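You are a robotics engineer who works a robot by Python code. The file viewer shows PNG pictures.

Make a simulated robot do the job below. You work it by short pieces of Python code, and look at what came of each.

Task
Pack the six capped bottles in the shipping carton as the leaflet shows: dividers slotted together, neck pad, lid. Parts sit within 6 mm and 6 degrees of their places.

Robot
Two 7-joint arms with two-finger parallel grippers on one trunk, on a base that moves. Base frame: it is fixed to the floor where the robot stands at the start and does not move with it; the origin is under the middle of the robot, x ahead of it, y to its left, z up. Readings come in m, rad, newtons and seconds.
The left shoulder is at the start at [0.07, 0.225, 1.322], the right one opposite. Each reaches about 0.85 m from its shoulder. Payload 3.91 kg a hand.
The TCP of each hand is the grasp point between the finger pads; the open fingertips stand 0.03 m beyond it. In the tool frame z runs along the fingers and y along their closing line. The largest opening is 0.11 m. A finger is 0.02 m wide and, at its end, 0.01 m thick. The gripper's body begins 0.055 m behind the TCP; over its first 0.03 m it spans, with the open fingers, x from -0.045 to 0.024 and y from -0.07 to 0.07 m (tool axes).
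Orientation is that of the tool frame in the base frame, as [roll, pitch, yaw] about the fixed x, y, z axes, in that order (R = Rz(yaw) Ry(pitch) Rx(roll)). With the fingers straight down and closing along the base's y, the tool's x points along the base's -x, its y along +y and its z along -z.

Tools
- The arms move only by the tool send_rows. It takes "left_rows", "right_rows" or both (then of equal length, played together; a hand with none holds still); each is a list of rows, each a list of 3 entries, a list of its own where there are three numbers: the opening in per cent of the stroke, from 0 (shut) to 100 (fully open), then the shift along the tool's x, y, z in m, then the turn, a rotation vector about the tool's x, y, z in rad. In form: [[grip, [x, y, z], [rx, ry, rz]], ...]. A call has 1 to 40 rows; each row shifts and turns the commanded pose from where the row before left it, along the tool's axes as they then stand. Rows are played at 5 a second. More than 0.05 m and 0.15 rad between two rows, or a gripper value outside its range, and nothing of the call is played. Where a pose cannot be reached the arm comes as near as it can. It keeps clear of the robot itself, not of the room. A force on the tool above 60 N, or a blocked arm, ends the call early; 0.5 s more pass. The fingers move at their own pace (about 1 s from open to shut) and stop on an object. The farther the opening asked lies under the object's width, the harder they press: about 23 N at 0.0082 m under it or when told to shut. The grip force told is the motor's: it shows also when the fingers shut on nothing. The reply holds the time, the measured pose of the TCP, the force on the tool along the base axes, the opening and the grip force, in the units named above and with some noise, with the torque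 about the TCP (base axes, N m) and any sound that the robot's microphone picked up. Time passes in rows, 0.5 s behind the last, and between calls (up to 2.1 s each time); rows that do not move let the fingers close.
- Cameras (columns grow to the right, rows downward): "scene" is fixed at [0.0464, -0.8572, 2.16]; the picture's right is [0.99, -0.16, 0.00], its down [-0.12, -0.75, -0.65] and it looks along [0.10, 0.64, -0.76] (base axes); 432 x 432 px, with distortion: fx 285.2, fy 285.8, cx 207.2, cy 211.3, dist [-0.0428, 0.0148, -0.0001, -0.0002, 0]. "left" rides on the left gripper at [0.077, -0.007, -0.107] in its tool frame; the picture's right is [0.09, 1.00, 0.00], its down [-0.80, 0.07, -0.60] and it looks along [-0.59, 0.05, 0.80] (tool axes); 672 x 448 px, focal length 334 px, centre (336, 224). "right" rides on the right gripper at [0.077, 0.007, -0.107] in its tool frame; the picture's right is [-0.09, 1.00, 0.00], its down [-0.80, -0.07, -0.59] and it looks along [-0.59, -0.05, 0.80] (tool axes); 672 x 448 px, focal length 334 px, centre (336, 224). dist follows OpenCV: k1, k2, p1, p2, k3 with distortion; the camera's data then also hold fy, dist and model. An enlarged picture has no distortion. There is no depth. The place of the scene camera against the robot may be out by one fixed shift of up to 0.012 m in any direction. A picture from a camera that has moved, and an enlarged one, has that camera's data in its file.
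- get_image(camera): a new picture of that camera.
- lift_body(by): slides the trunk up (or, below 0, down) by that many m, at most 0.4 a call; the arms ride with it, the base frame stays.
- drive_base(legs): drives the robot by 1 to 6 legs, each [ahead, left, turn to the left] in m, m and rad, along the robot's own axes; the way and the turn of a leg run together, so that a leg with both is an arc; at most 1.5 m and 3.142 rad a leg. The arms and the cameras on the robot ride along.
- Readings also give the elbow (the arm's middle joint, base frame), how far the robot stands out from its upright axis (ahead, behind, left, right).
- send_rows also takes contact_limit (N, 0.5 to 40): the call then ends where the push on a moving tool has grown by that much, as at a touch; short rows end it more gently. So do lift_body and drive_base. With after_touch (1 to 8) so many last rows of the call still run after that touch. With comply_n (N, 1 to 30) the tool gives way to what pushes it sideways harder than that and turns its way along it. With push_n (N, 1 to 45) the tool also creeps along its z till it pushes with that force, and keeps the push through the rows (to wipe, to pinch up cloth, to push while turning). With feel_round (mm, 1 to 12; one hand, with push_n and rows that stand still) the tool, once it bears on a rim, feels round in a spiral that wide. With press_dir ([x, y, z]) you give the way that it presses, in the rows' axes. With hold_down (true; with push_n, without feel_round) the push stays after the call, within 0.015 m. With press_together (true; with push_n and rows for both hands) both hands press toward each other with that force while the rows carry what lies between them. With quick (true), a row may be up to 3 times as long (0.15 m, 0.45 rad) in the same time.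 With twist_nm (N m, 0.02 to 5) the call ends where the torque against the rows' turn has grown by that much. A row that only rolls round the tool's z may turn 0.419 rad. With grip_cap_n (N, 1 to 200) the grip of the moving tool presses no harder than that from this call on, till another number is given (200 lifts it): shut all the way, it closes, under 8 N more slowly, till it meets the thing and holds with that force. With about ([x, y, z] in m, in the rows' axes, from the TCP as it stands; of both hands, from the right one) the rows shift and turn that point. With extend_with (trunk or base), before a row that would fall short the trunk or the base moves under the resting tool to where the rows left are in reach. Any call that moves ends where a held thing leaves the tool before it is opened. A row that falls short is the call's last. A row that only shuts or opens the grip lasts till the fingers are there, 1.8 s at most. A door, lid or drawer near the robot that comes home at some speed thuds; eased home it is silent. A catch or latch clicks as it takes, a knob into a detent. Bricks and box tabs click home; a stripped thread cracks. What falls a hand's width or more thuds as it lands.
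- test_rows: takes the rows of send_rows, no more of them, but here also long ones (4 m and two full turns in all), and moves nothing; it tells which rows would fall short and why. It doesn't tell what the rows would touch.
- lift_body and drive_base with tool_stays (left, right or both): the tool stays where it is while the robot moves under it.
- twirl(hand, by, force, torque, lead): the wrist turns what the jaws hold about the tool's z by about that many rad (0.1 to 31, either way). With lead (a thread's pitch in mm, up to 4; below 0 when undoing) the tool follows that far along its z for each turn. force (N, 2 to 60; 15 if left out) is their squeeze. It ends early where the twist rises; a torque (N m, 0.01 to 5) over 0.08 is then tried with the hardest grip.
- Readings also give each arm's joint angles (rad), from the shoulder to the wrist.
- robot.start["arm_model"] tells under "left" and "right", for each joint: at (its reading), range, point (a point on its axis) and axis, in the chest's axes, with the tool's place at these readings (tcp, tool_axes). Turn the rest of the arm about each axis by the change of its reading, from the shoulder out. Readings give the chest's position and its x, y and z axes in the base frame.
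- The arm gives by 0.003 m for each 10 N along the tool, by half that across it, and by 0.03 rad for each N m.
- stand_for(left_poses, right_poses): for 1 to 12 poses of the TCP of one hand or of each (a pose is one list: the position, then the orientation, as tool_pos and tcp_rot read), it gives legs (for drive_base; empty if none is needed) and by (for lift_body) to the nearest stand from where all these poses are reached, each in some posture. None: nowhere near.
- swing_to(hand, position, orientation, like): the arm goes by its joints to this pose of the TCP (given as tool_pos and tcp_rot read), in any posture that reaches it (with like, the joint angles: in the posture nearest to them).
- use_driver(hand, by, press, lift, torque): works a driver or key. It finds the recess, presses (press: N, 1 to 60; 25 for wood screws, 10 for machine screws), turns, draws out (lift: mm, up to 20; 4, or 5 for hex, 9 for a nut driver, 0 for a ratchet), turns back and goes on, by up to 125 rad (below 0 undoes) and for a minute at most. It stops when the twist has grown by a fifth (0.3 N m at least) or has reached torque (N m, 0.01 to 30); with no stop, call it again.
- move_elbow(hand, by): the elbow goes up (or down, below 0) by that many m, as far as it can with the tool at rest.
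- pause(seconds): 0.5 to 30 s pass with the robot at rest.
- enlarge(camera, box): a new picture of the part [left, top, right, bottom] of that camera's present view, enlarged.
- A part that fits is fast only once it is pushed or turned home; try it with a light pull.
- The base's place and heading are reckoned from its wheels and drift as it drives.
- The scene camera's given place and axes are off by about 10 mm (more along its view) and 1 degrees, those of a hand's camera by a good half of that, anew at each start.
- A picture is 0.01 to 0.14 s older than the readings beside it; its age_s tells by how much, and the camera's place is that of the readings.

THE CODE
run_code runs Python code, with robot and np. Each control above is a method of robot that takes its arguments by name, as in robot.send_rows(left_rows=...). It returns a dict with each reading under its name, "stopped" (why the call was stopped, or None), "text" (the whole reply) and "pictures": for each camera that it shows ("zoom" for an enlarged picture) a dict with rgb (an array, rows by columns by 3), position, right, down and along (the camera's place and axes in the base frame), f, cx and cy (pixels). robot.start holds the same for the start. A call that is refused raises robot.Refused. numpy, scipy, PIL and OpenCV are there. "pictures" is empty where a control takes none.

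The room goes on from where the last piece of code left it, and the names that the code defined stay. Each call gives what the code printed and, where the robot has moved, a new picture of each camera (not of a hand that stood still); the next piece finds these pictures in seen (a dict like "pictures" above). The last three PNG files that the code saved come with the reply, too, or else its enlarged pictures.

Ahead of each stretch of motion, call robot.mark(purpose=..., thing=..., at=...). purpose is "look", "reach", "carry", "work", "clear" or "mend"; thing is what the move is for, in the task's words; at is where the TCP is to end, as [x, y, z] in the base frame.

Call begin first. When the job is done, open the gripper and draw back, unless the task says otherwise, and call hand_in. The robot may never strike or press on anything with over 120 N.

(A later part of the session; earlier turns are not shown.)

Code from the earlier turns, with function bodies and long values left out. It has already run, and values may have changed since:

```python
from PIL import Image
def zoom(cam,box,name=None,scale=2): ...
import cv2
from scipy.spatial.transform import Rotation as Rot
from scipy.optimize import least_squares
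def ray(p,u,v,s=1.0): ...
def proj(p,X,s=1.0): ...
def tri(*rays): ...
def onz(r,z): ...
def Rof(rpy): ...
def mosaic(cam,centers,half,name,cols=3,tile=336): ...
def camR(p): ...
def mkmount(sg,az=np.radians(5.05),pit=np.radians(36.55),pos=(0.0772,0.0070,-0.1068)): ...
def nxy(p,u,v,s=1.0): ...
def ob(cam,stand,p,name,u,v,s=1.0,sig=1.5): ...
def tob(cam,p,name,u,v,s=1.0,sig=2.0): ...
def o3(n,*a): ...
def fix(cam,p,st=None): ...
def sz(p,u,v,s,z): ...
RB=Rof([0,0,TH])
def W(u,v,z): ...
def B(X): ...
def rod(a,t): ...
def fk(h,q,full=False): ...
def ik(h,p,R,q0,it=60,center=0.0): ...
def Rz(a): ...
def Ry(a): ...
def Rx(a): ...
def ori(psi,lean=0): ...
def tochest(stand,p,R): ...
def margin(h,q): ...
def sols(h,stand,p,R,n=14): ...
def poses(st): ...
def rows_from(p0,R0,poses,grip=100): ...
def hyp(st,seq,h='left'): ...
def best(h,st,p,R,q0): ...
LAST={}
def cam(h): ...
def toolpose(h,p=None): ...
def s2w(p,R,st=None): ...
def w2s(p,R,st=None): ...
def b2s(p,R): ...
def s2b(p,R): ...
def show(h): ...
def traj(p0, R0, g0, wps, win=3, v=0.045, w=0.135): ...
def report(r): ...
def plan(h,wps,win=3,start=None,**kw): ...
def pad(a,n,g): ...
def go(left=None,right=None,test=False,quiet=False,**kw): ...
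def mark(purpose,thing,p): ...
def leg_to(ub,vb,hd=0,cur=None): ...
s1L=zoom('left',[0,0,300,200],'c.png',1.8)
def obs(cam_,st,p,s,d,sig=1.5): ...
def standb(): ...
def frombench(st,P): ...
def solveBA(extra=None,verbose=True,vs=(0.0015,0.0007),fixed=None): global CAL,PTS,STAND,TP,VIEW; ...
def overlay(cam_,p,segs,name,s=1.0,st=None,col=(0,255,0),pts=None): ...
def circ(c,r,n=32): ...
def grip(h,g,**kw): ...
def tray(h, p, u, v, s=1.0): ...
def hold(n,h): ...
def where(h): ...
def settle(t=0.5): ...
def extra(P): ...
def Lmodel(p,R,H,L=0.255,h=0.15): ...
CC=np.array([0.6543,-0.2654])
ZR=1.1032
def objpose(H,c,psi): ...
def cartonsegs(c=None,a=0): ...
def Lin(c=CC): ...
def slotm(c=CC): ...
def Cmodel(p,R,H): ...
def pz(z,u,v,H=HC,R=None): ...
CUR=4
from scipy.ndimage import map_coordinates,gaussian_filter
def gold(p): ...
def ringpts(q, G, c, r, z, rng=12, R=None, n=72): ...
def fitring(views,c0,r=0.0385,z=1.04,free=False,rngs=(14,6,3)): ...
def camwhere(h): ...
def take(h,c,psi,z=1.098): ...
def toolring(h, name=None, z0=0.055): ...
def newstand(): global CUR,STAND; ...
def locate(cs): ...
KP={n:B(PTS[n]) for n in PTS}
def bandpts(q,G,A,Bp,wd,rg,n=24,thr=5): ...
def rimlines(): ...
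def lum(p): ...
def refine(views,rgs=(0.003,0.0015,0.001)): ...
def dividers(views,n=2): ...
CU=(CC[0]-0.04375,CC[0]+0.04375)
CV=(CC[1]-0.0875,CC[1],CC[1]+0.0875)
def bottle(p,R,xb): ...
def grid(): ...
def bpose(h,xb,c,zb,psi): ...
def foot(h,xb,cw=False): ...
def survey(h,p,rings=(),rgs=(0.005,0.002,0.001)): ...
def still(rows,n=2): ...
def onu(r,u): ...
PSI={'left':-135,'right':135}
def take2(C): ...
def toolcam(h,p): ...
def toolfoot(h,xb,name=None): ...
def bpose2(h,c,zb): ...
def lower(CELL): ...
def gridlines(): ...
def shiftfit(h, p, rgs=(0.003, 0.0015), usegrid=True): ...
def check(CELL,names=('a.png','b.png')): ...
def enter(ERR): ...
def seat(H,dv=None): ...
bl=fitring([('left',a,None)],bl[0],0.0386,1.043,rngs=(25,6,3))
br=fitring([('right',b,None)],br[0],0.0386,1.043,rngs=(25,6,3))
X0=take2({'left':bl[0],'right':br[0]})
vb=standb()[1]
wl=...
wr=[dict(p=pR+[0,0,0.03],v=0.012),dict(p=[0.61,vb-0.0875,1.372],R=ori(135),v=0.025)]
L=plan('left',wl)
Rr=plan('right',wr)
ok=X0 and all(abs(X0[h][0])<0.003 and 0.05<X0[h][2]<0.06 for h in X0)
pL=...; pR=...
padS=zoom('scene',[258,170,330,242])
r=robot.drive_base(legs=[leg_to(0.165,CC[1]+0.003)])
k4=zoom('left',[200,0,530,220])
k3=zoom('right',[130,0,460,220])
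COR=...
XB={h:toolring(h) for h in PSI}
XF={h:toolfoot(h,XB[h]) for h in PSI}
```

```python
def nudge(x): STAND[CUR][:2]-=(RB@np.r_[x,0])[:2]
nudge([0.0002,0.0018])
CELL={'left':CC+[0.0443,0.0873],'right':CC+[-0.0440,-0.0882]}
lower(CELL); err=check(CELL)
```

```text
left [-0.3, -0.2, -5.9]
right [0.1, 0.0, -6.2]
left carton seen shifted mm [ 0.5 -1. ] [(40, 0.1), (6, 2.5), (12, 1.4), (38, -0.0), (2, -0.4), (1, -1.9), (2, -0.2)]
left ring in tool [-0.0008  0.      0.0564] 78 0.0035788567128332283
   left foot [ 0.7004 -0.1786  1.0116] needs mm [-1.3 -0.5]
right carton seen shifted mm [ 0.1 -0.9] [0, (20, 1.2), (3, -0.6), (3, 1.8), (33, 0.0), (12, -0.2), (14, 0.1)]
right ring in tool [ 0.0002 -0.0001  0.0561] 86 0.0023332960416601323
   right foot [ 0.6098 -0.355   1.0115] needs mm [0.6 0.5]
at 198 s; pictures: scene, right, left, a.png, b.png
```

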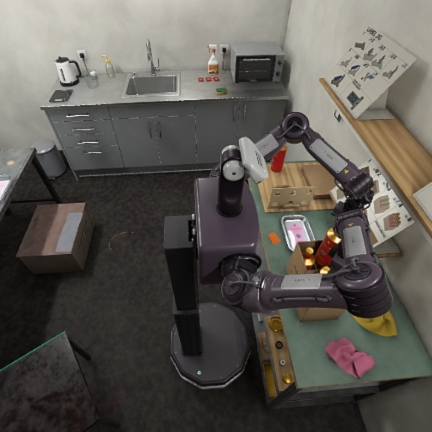

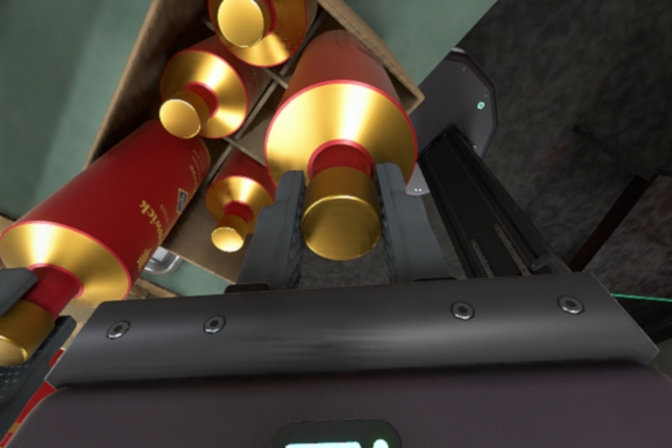

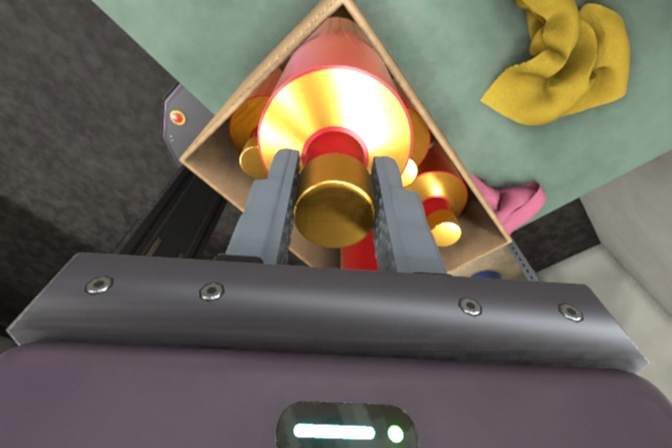

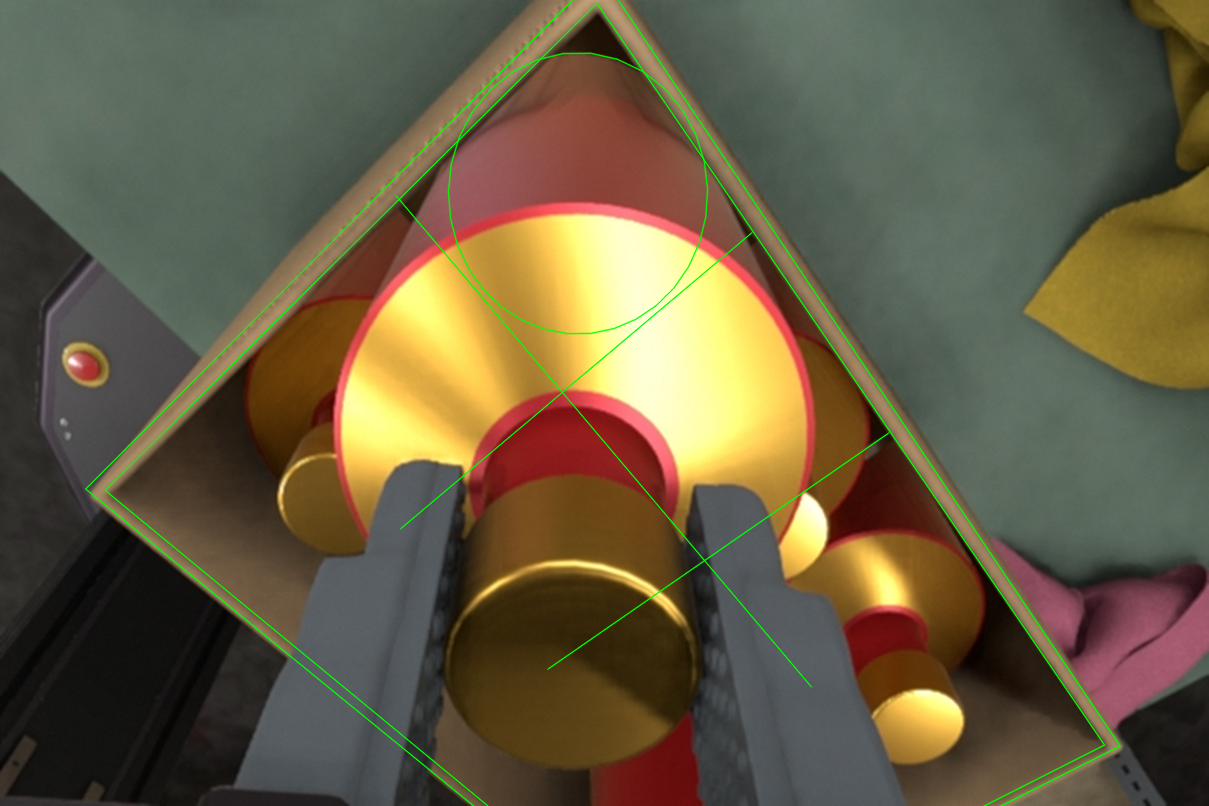

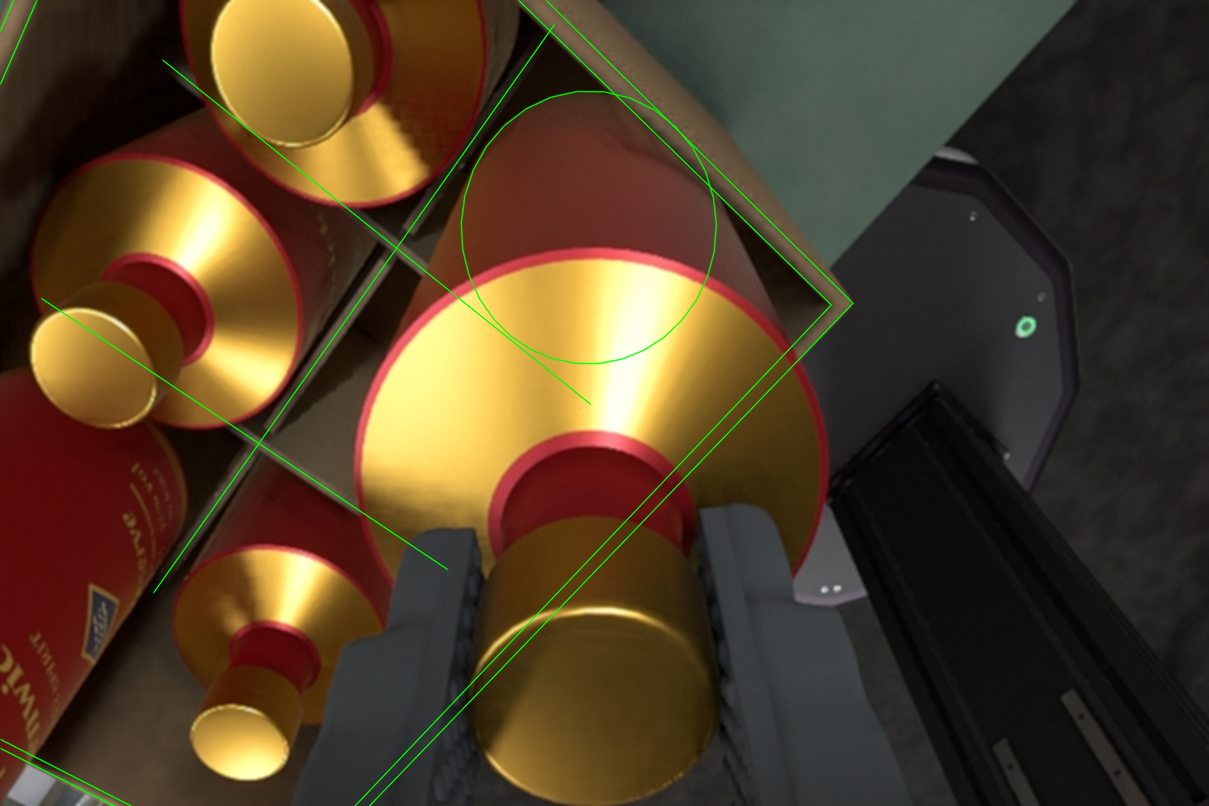

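```python
r=enter({'left':np.array([-0.0010,-0.0002]),'right':np.array([0.0004,0.0004])})
if not r.get('stopped') and min(-r['left_force'][2],-r['right_force'][2])>3.5: r=seat(PSI)
```

```text
left [0.7, 0.5, -5.5] [ 0.6962 -0.1787  0.9837]
right [0.8, -0.3, -6.4] [ 0.6095 -0.3543  0.9835]
left [0.4, 0.7, -0.9] [ 0.6985 -0.1773  0.8521]
left ring in tool [-0.001  -0.0001  0.0566] 37 0.004024066205497723
right [-0.2, -1.1, -2.6] [ 0.6093 -0.3534  0.8509]
right ring in tool [0.0003 0.     0.0557] 61 0.004646794997974213
at 203 s; pictures: scene, right, left, 518_zoom.png, 520_zoom.png
```

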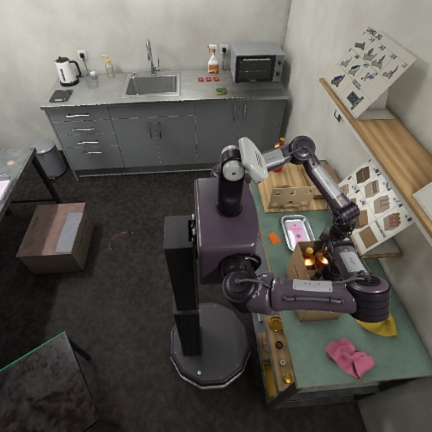

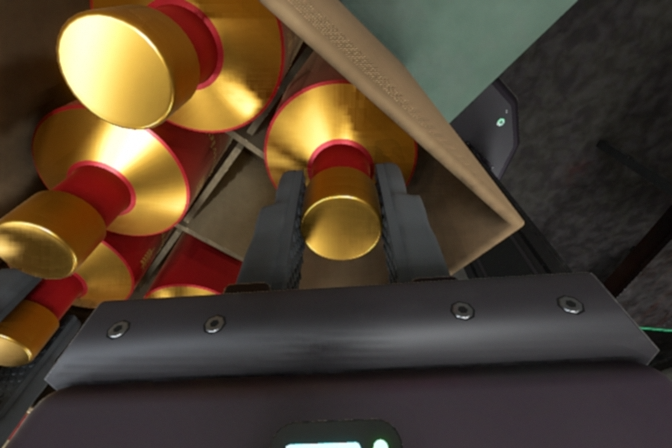

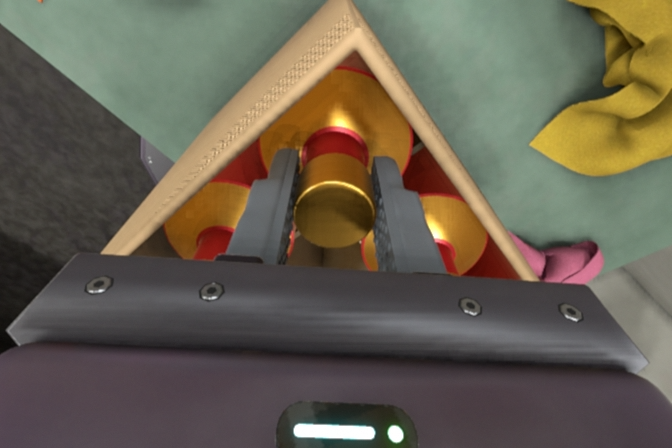

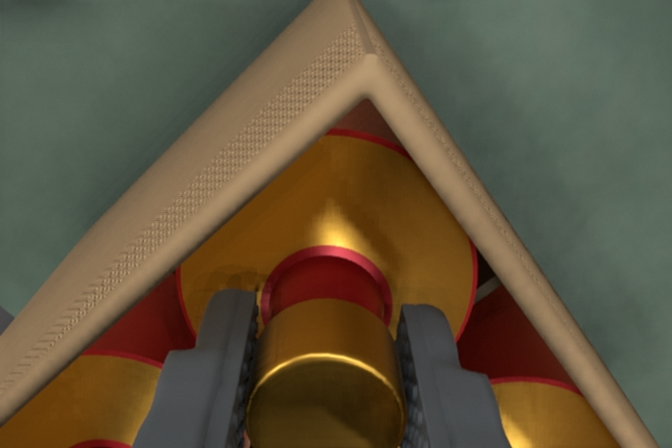

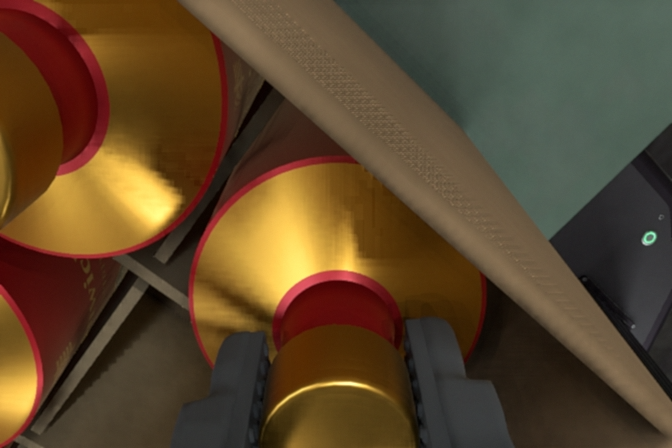

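```python
PADV=0.2827
def padholes(r=0.0185,v=PADV-0.0018):
    return [[[0.6842+du+r*np.cos(t),v,0.9408+dz+r*np.sin(t)] for t in np.linspace(0,2*np.pi,33)] for du in (-0.0875,0,0.0875) for dz in (-0.04375,0.04375)]
overlay('scene',padS,padholes()+[[[0.557,PADV,0.857],[0.557,PADV,1.0246],[0.8115,PADV,1.0246],[0.8115,PADV,0.857]]],'a.png',2.4)
overlay('left',s1L,padholes(v=PADV+0.0018),'b.png',1.8,st=1)
RP=ori(-90,-90); print(RP)
for zc in (1.425,1.37):
  for vb in (0.3,0.38,0.46):
    st=(0.17,vb,0,zc); q=np.array([2.2,0.5,-2.1,1.7,-1.2,0.5,-1.5]); print(zc,vb)
    for p,R in [([0.64,0.12,1.2],ori(-90)),([0.64,0.15,1.1],ori(-90,-45)),([0.6405,0.19,0.9846],RP),([0.6405,0.257,0.9846],RP),([0.6405,0.24,1.05],RP),([0.6405,0.2,1.15],ori(-90,-45)),([0.68,0.2,1.2],ori(180))]:
        q,e=best('right',st,p,R,q); print('   ',np.round(q,2),round(margin('right',q),2),round(e,4))
```

```text
[[-0.  1. -0.]
 [ 0.  0.  1.]
 [ 1.  0. -0.]]
1.425 0.3
    [ 2.15  0.63 -2.21  1.88 -1.18  0.36 -1.97] 0.29 0.0
    [ 1.47  1.06 -1.87  1.76 -0.67  0.47 -2.35] 0.65 0.0
    [ 0.76  0.66 -1.7   0.99  0.32  1.23 -2.16] 0.77 0.0
    [ 0.79  0.56 -1.77  1.01  0.38  1.1  -2.11] 0.79 0.0
    [ 0.92  0.76 -1.81  1.31  0.32  1.01 -2.1 ] 0.76 0.0
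    [ 1.57  1.   -1.84  1.86 -0.69  0.42 -2.18] 0.66 0.0
    [ 2.06  0.36 -2.14  1.63 -1.16  0.44 -0.33] 0.31 0.0
1.425 0.38
    [ 2.19  0.84 -2.26  1.87 -1.26  0.32 -2.2 ] 0.21 0.0
    [ 1.52  1.18 -1.92  1.68 -0.76  0.62 -2.52] 0.48 0.0
    [ 0.72  0.73 -1.63  0.87  0.32  1.42 -2.15] 0.58 0.0
    [ 0.76  0.67 -1.74  0.96  0.44  1.26 -2.06] 0.75 0.0
    [ 0.91  0.86 -1.82  1.24  0.42  1.17 -2.02] 0.75 0.0
    [ 1.65  1.15 -1.92  1.81 -0.76  0.57 -2.34] 0.64 0.0
    [ 2.09  0.56 -2.18  1.7  -1.2   0.39 -0.5 ] 0.26 0.0
1.425 0.46
    [ 2.23  1.01 -2.31  1.79 -1.33  0.29 -2.45] 0.13 0.0
    [ 1.6   1.23 -2.01  1.52 -0.87  0.77 -2.72] 0.28 0.0
    [ 0.69  0.73 -1.55  0.64  0.23  1.66 -2.2 ] 0.35 0.0
    [ 0.7   0.72 -1.63  0.82  0.44  1.46 -2.04] 0.54 0.0
    [ 0.84  0.92 -1.74  1.1   0.53  1.37 -1.91] 0.63 0.0
    [ 1.73  1.24 -2.01  1.69 -0.87  0.71 -2.54] 0.46 0.0
    [ 2.11  0.75 -2.23  1.69 -1.26  0.36 -0.7 ] 0.2 0.0
1.37 0.3
    [ 2.31  0.61 -2.24  1.88 -1.21  0.51 -1.98] 0.26 0.0
    [ 1.61  1.11 -1.87  1.84 -0.75  0.51 -2.27] 0.67 0.0
    [ 0.86  0.82 -1.73  1.25  0.26  1.13 -2.16] 0.83 0.0
    [ 0.88  0.71 -1.76  1.28  0.27  1.   -2.16] 0.81 0.0
    [ 0.98  0.87 -1.73  1.5   0.18  0.94 -2.14] 0.83 0.0
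    [ 1.63  1.03 -1.74  1.91 -0.8   0.47 -2.11] 0.61 0.0
    [ 2.22  0.33 -2.18  1.64 -1.16  0.58 -0.33] 0.3 0.0
1.37 0.38
    [ 2.37  0.79 -2.32  1.87 -1.29  0.47 -2.2 ] 0.18 0.0
    [ 1.66  1.23 -1.91  1.75 -0.86  0.65 -2.47] 0.53 0.0
    [ 0.83  0.9  -1.69  1.15  0.29  1.32 -2.12] 0.69 0.0
    [ 0.88  0.83 -1.76  1.23  0.33  1.16 -2.1 ] 0.8 0.0
    [ 1.    1.   -1.76  1.45  0.24  1.11 -2.09] 0.8 0.0
    [ 1.71  1.19 -1.82  1.86 -0.88  0.6  -2.29] 0.58 0.0
    [ 2.25  0.53 -2.24  1.7  -1.22  0.54 -0.5 ] 0.25 0.0
1.37 0.46
    [ 2.42  0.95 -2.41  1.79 -1.38  0.42 -2.46] 0.09 0.0
    [ 1.75  1.27 -2.02  1.58 -0.99  0.79 -2.7 ] 0.3 0.0
    [ 0.78  0.93 -1.59  0.98  0.23  1.53 -2.15] 0.48 0.0
    [ 0.83  0.9  -1.7   1.12  0.38  1.35 -2.05] 0.66 0.0
    [ 0.98  1.07 -1.77  1.33  0.36  1.31 -1.99] 0.7 0.0
    [ 1.86  1.27 -1.98  1.74 -0.99  0.74 -2.51] 0.47 0.0
    [ 2.29  0.7  -2.31  1.69 -1.28  0.5  -0.71] 0.18 0.0
at 203 s; pictures: a.png, b.png
```

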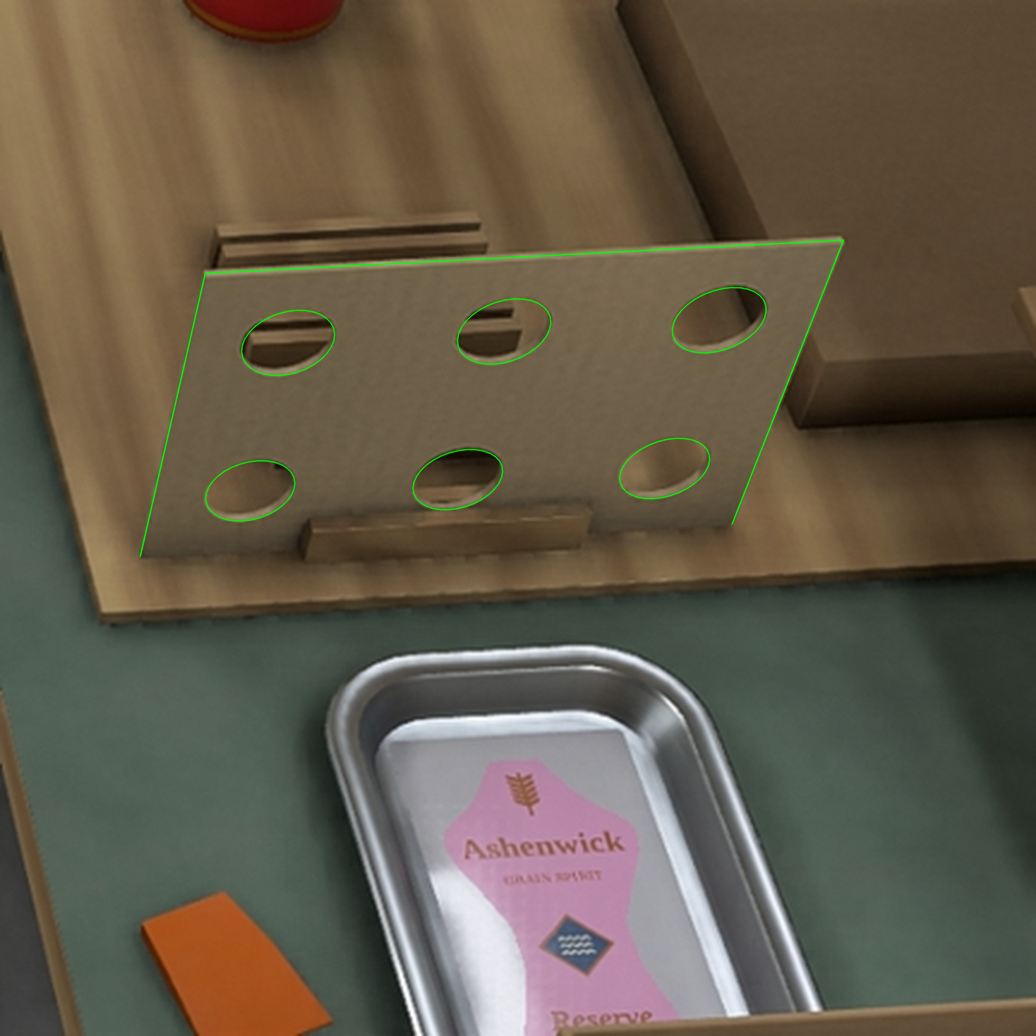

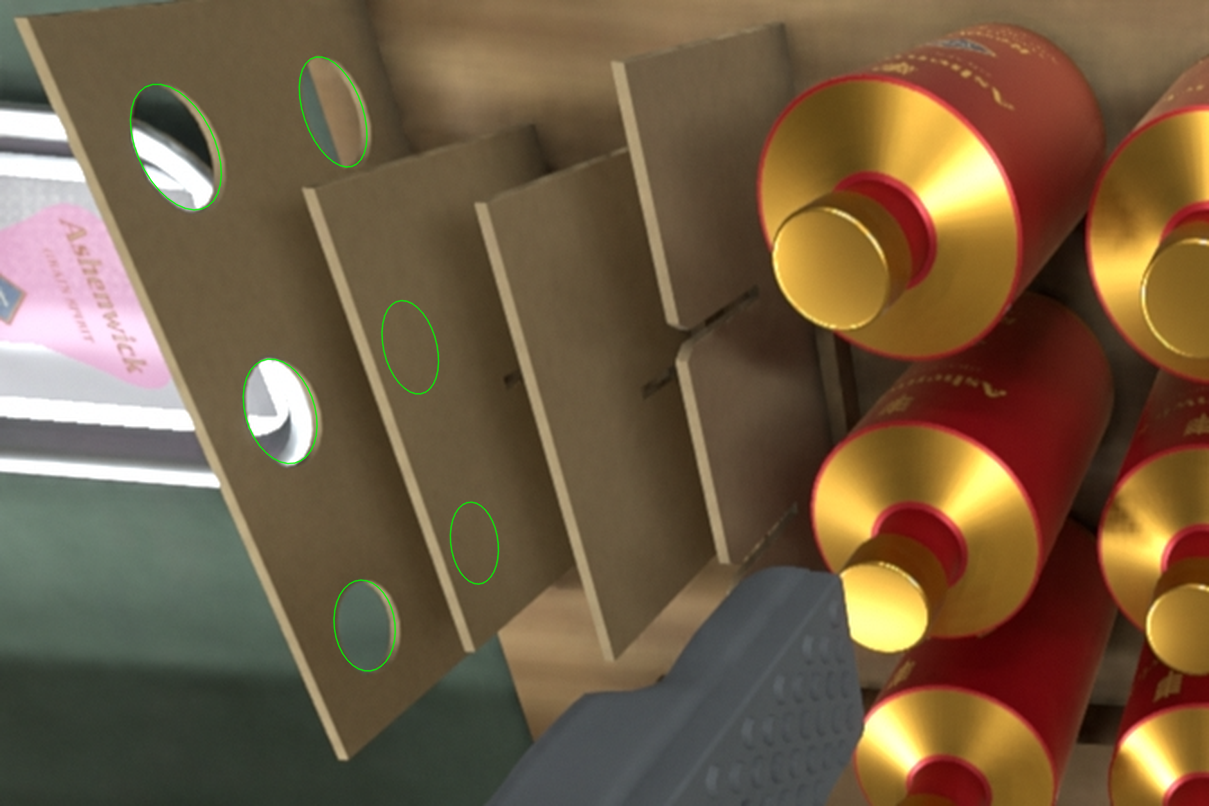

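```python
pL,_=where('left'); pR,_=where('right'); vb=standb()[1]
mark('clear','bottles',[0.64,vb-0.20,1.2])
r=go([[42.,[0,0,0],[0,0,0]]],[[42.,[0,0,0],[0,0,0]]],quiet=True)
L=plan('left',[dict(p=pL+[0,0,0.075],v=0.022),dict(p=[0.69,vb+0.27,1.2],R=ori(-135),g=55,v=0.025)])
Rr=plan('right',[dict(p=pR+[0,0,0.075],v=0.022),dict(p=[0.64,vb-0.20,1.2],R=ori(-90),g=69,w=0.145)])
go(L,Rr,test=True)
r=go(L,Rr,quiet=True); show('left'); show('right')
if not r.get('stopped'):
    mark('reach','last bottle',[0.69,0.63,1.2])
    r=robot.drive_base(legs=[leg_to(0.17,0.365)]); LAST.update(r); print(r['stopped']); settle(); show('left'); show('right')
    t1=cam('left'); t2=cam('right')
    a=zoom('scene',[285,235,365,315]); overlay('scene',a,cartonsegs()+[circ([u,v,1.098],0.0155) for u in CU for v in CV],'a.png',2.2)
```

```text
23 rows; every row is in reach
left bench [ 0.689  -0.0006  1.1973] psi -135.44 z-axis [ 0.0039 -0.001  -1.    ]
right bench [ 0.6411 -0.4687  1.1982] psi -89.67 z-axis [-0.0008  0.0066 -1.    ]
None
left bench [0.696  0.6208 1.197 ] psi -135.90 z-axis [ 0.0062 -0.0019 -1.    ]
right bench [0.6441 0.1535 1.1994] psi -90.20 z-axis [-0.002   0.0063 -1.    ]
at 215 s; pictures: scene, right, left, a.png
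```

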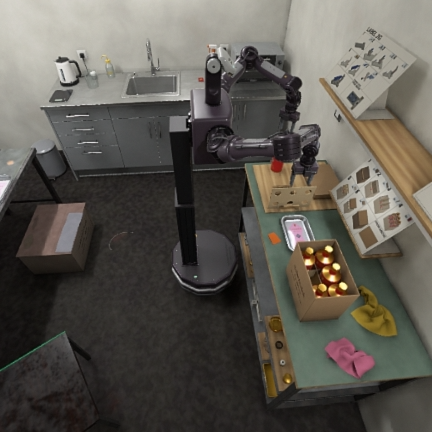

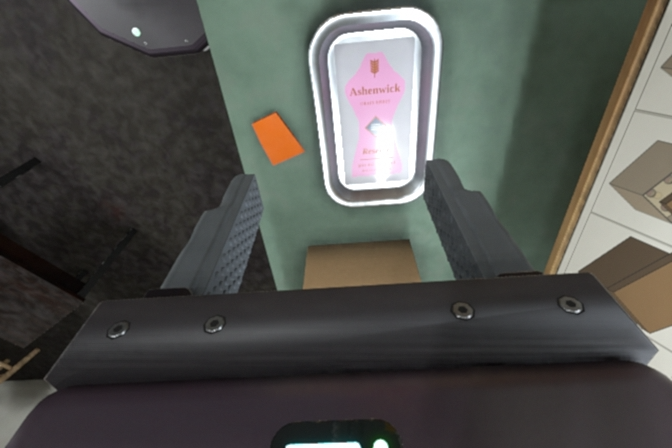

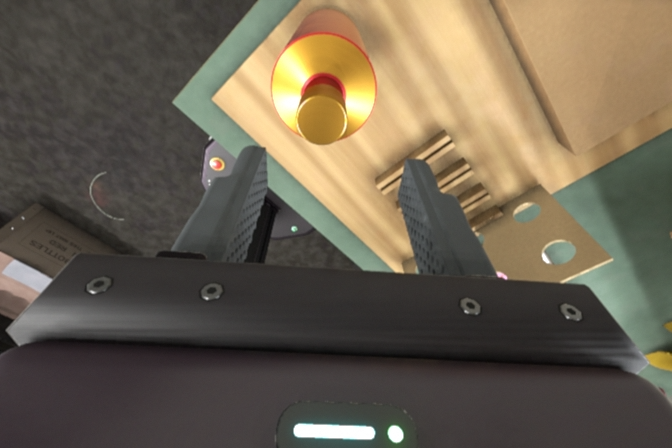

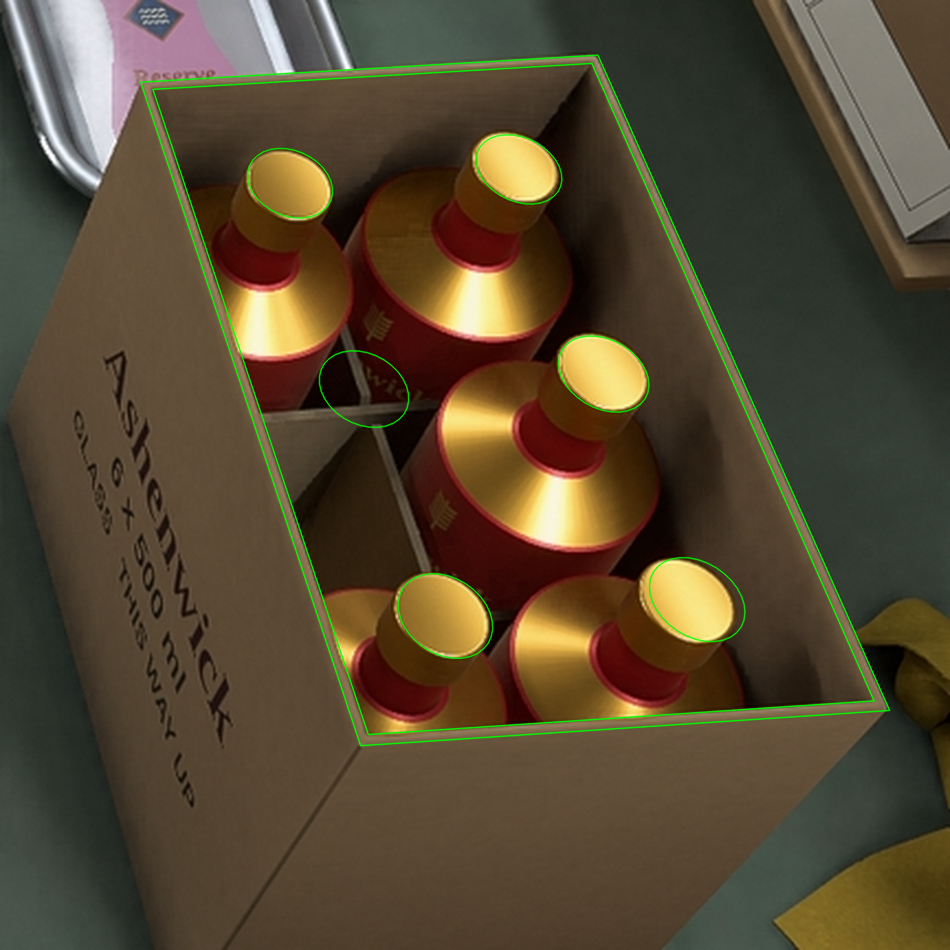

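```python
newstand()
locate([('right',t2,1,KP['or1'],274,165),('right',t2,1,KP['or2'],304,151),('right',t2,1,KP['or3'],275,112),('right',t2,1,KP['wheat'],375,76),('left',t1,1,KP['cap11'],321,120),('left',t1,1,KP['padTf'],612,260),('left',t1,1,KP['lid_nr'],574,153)])
a=zoom('left',[200,0,470,180])
bl=fitring([('left',a,None)],KP['cap11'],0.0386,1.043,rngs=(25,6,3)); print(bl, standb())
GU=0.6842-0.04375; GZ=0.9408+0.04375
L=plan('left',[dict(p=[*bl[0][:2],1.147],R=ori(-135),v=0.012)])
wr=[dict(p=[GU,0.17,1.10],R=ori(-90,-50),w=0.14),dict(p=[GU,0.19,1.0],R=RP,w=0.14),dict(p=[GU,0.222,GZ],v=0.012)]
Rr=still(plan('right',wr)); go(L,Rr,test=True)
```

```text
stand 10 [ 0.0113 -0.0038  0.0896] res mm [-1.2 -0.2  0.6 -0.   0.7 -0.1 -1.   0.4 -2.9 -0.1  0.4 -2.   1.   5.3]
(array([0.6903, 0.6349, 0.0386, 1.043 ]), 47, np.float64(0.0013671005654816715)) (np.float64(0.17013920294780635), np.float64(0.3686371520279196), np.float64(-0.1975441129973113), np.float64(1.4246999999999999))
20 rows; every row is in reach
at 215 s; pictures: scene, 539_zoom.png
```

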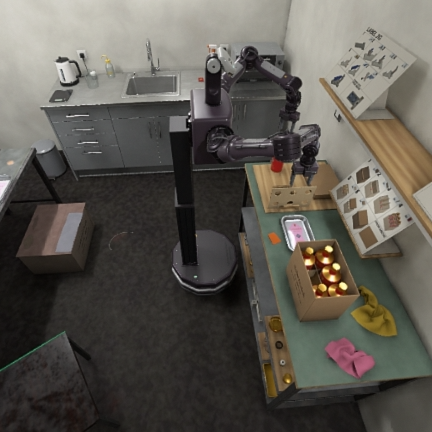

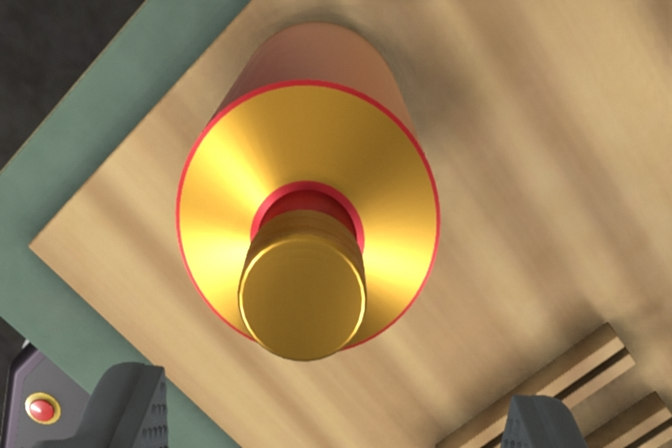

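```python
st=standb(); q=np.array(LAST['right_joint angles'])
for d in wr:
    q,e=best('right',st,d['p'],d.get('R',RP),q); p,R,P,A=fk('right',q,True); print(np.round(q,2),e); print(frombench(st,P[3:6]))
```

```text
[ 1.47  1.14 -1.9   1.69 -0.65  0.64 -2.46] 4.1754159849154274e-08
[[ 0.3826 -0.1229  1.4042]
 [ 0.6121  0.0009  1.2874]
 [ 0.6405  0.0245  1.2221]]
[ 0.76  0.77 -1.67  0.98  0.32  1.36 -2.13] 7.873037587177835e-08
[[ 0.3991 -0.0531  1.2582]
 [ 0.5784 -0.0158  1.0389]
 [ 0.6405 -0.      1.    ]]
[ 0.75  0.68 -1.72  0.92  0.45  1.32 -2.04] 5.50819501901937e-08
[[ 0.4075 -0.0323  1.2439]
 [ 0.5759  0.0131  1.0176]
 [ 0.6405  0.032   0.9846]]
at 215 s; pictures: none, as the robot has not moved
```

```python
wr=[dict(p=[GU,0.185,1.11],R=ori(-90,-50),w=0.14),dict(p=[GU,0.21,1.005],R=RP,w=0.14),dict(p=[GU,0.225,GZ],v=0.01)]
Rr=still(plan('right',wr),3)
mark('reach','neck pad',[GU,0.257,GZ])
r=go(L,Rr,quiet=True); show('left'); pR,RR=show('right'); print(RR, r['right_force'],r['right_opening'])
h1=zoom('right',[130,0,560,290])
overlay('right',h1,padholes()+[[[0.557,PADV-0.0018,0.857],[0.557,PADV-0.0018,1.0246],[0.8115,PADV-0.0018,1.0246],[0.8115,PADV-0.0018,0.857]]],'a.png',1.8)
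a=zoom('left',[200,0,480,200]); bl=fitring([('left',a,None)],bl[0],0.0386,1.043,rngs=(25,6,3)); print(bl)
```

```text
left bench [0.6915 0.6334 1.1463] psi -134.94 z-axis [ 0.0022 -0.0006 -1.    ]
right bench [0.6402 0.225  0.9836] psi -108.43 z-axis [-0.0018  1.     -0.0009]
[[ 0.0003  1.     -0.0018]
 [ 0.0009  0.0018  1.    ]
 [ 1.     -0.0003 -0.0009]] [-0.5, -0.2, 0.2] 0.0762
(array([0.6921, 0.635 , 0.0386, 1.043 ]), 46, np.float64(0.12185192323790894))
at 219 s; pictures: scene, right, left, a.png
```

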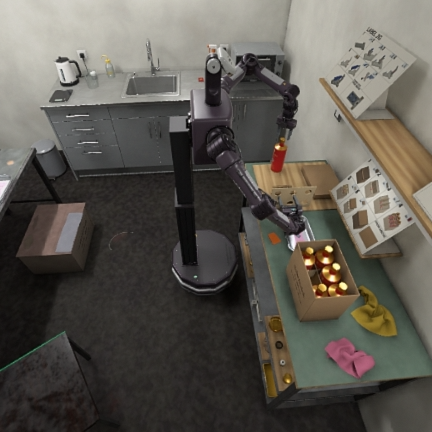

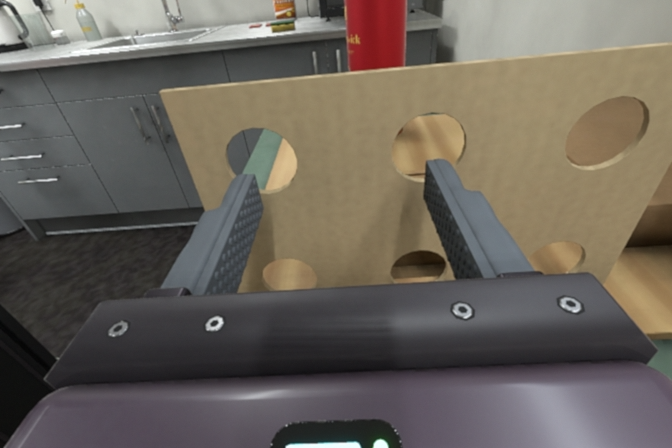

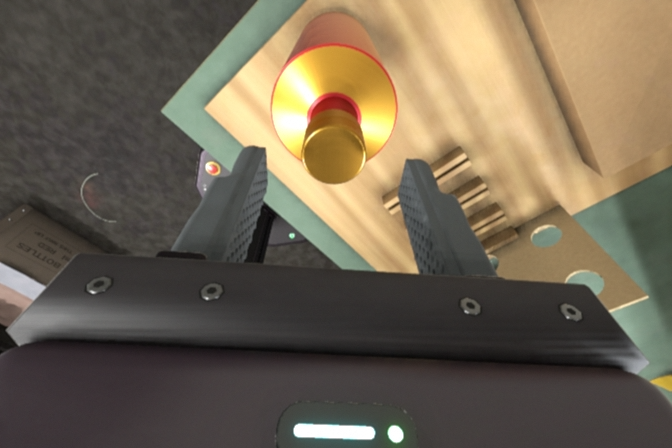

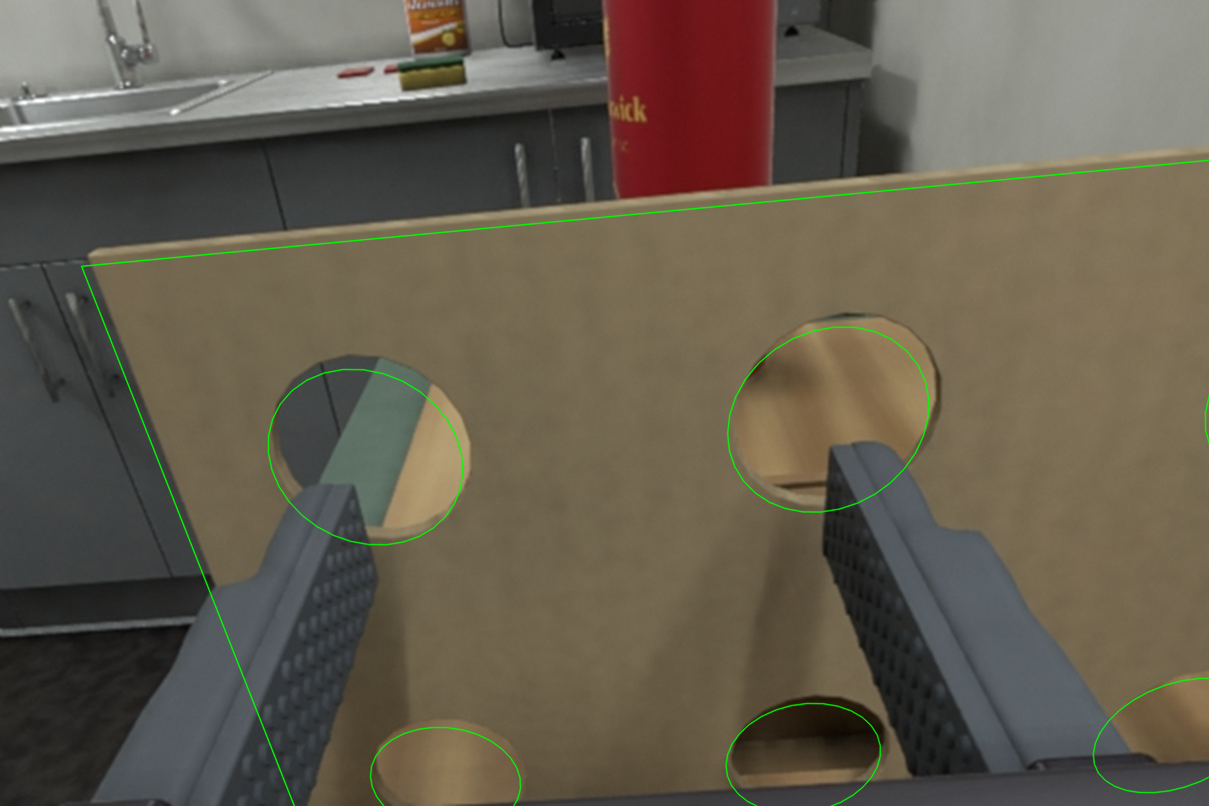

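```python
def padfit(x0,name=None,rgs=(0.003,0.0012),box=[140,20,672,300]):
    # pad's near face in the tool frame: x0 = [x,y,z of the middle of the gripped web, rx, ry, rz, r]
    ps=[zoom('right',b) for b in ([200,90,350,230],[360,80,510,220],[520,60,672,200])]
    x=np.array(x0,float)
    def P3(x,a,b): return x[:3]+Rot.from_rotvec(x[3:6]).apply(np.stack([a,b,0*a],-1))
    for rg in rgs:
        D=[]
        for p,yc in zip(ps,(-0.04375,0.04375,0.13125)):
            q=toolcam('right',p); im=gaussian_filter(p['rgb'].astype(float),(0.8,0.8,0))
            for t in np.radians(np.arange(0,360,6)):
                off=np.arange(-rg,rg,0.00005); uv=proj(q,P3(x,(x[6]+off)*np.cos(t),yc+(x[6]+off)*np.sin(t))@RB.T)
                if uv.min()<2 or uv[:,0].max()>668 or uv[:,1].max()>444: continue
                g=np.stack([map_coordinates(im[...,k],uv[:,::-1].T,order=1) for k in range(3)],1)
                # the first change met on coming in from the pad's face
                d=np.linalg.norm(g-g[-6:].mean(0),axis=1); k=np.nonzero(d>9)[0]
                if len(k) and 3<k[-1]<len(d)-8 and np.linalg.norm(g[-1]-np.median(im[-20:,300:370].reshape(-1,3),0))<60:
                    o,dd=ray(q,*uv[k[-1]-1]); D.append(np.r_[B(o),B(dd),yc])
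        D=np.array(D)
        def f(y):
            Rm=Rot.from_rotvec(y[3:6]).as_matrix(); o=(D[:,:3]-y[:3])@Rm; d=D[:,3:6]@Rm; P=o-d*(o[:,2]/d[:,2])[:,None]
            return np.r_[(np.hypot(P[:,0],P[:,1]-D[:,6])-y[6])*1000,y[3:6]*30]
        s=least_squares(f,x,loss='cauchy',f_scale=0.25,x_scale=0.001); x=s.x
    print('pad in tool',x,len(D),np.median(np.abs(s.fun)))
    if name:
        p=zoom('right',box); q=toolcam('right',p); o=np.array(Image.fromarray(p['rgb']).resize((1344,896),Image.LANCZOS)); t=np.linspace(0,2*np.pi,49)
        for xc in (0,-0.0875):
            for yc in (-0.04375,0.04375,0.13125):
                cv2.polylines(o,[np.round(proj(q,P3(x,xc+x[6]*np.cos(t),yc+x[6]*np.sin(t))@RB.T,2)*16).astype(np.int32)],False,(0,255,0),1,cv2.LINE_AA,4)
        cv2.polylines(o,[np.round(proj(q,P3(x,np.array([-0.1275,0.04,0.04]),np.array([-0.0837,-0.0837,0.1712]))@RB.T,2)*16).astype(np.int32)],False,(0,255,0),1,cv2.LINE_AA,4)
        Image.fromarray(o).save(name)
    return x
xp=padfit([0.003,0.002,0.056,0,0,0,0.019],'a.png')
```

```text
pad in tool [ 0.0027  0.0019  0.0558 -0.0042 -0.0052  0.0004  0.019 ] 114 0.0917119934644231
at 219 s; pictures: a.png
```

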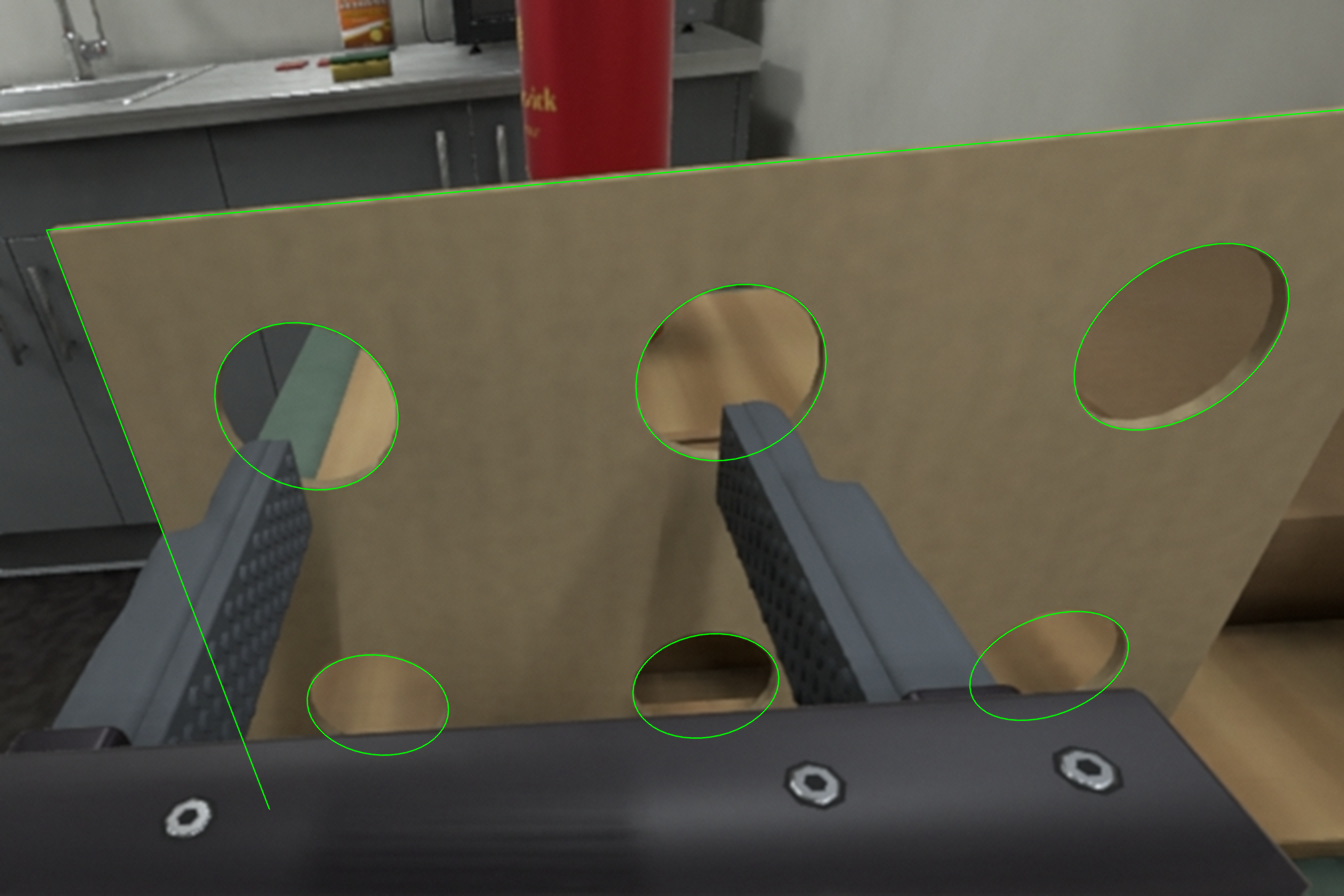

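```python
d=np.array([xp[0]+0.0003,xp[1],xp[2]-0.0224]); rv=xp[3:6]*0.7
Rr=[[69.,(d*[0.5,0.5,0.12]).tolist(),(rv*0.5).tolist()],[69.,(d*[0.5,0.5,0.25]).tolist(),(rv*0.5).tolist()]]+[[69.,[0,0,float(d[2]*k)],[0,0,0]] for k in (0.25,0.2,0.12,0.06)]
pw,_=where('left'); pc,_=camwhere('left')
L=plan('left',[dict(p=np.r_[bl[0][:2]+(pw-pc)[:2],1.098],R=ori(-135),v=0.014)],win=2)
r=go(L,still(Rr,2),quiet=True); print(r['right_force'],r['left_force'])
xp2=padfit([0,0,0.0224,0,0,0,0.019],'a.png') if False else None
a=zoom('right',[180,90,520,290],'a.png',1.8)
a=zoom('left',[460,170,672,330],'b.png',1.8)
```

```text
[0.0, -0.6, 0.0] [-0.3, 0.2, -1.0]
at 220 s; pictures: scene, right, left, a.png, b.png
```

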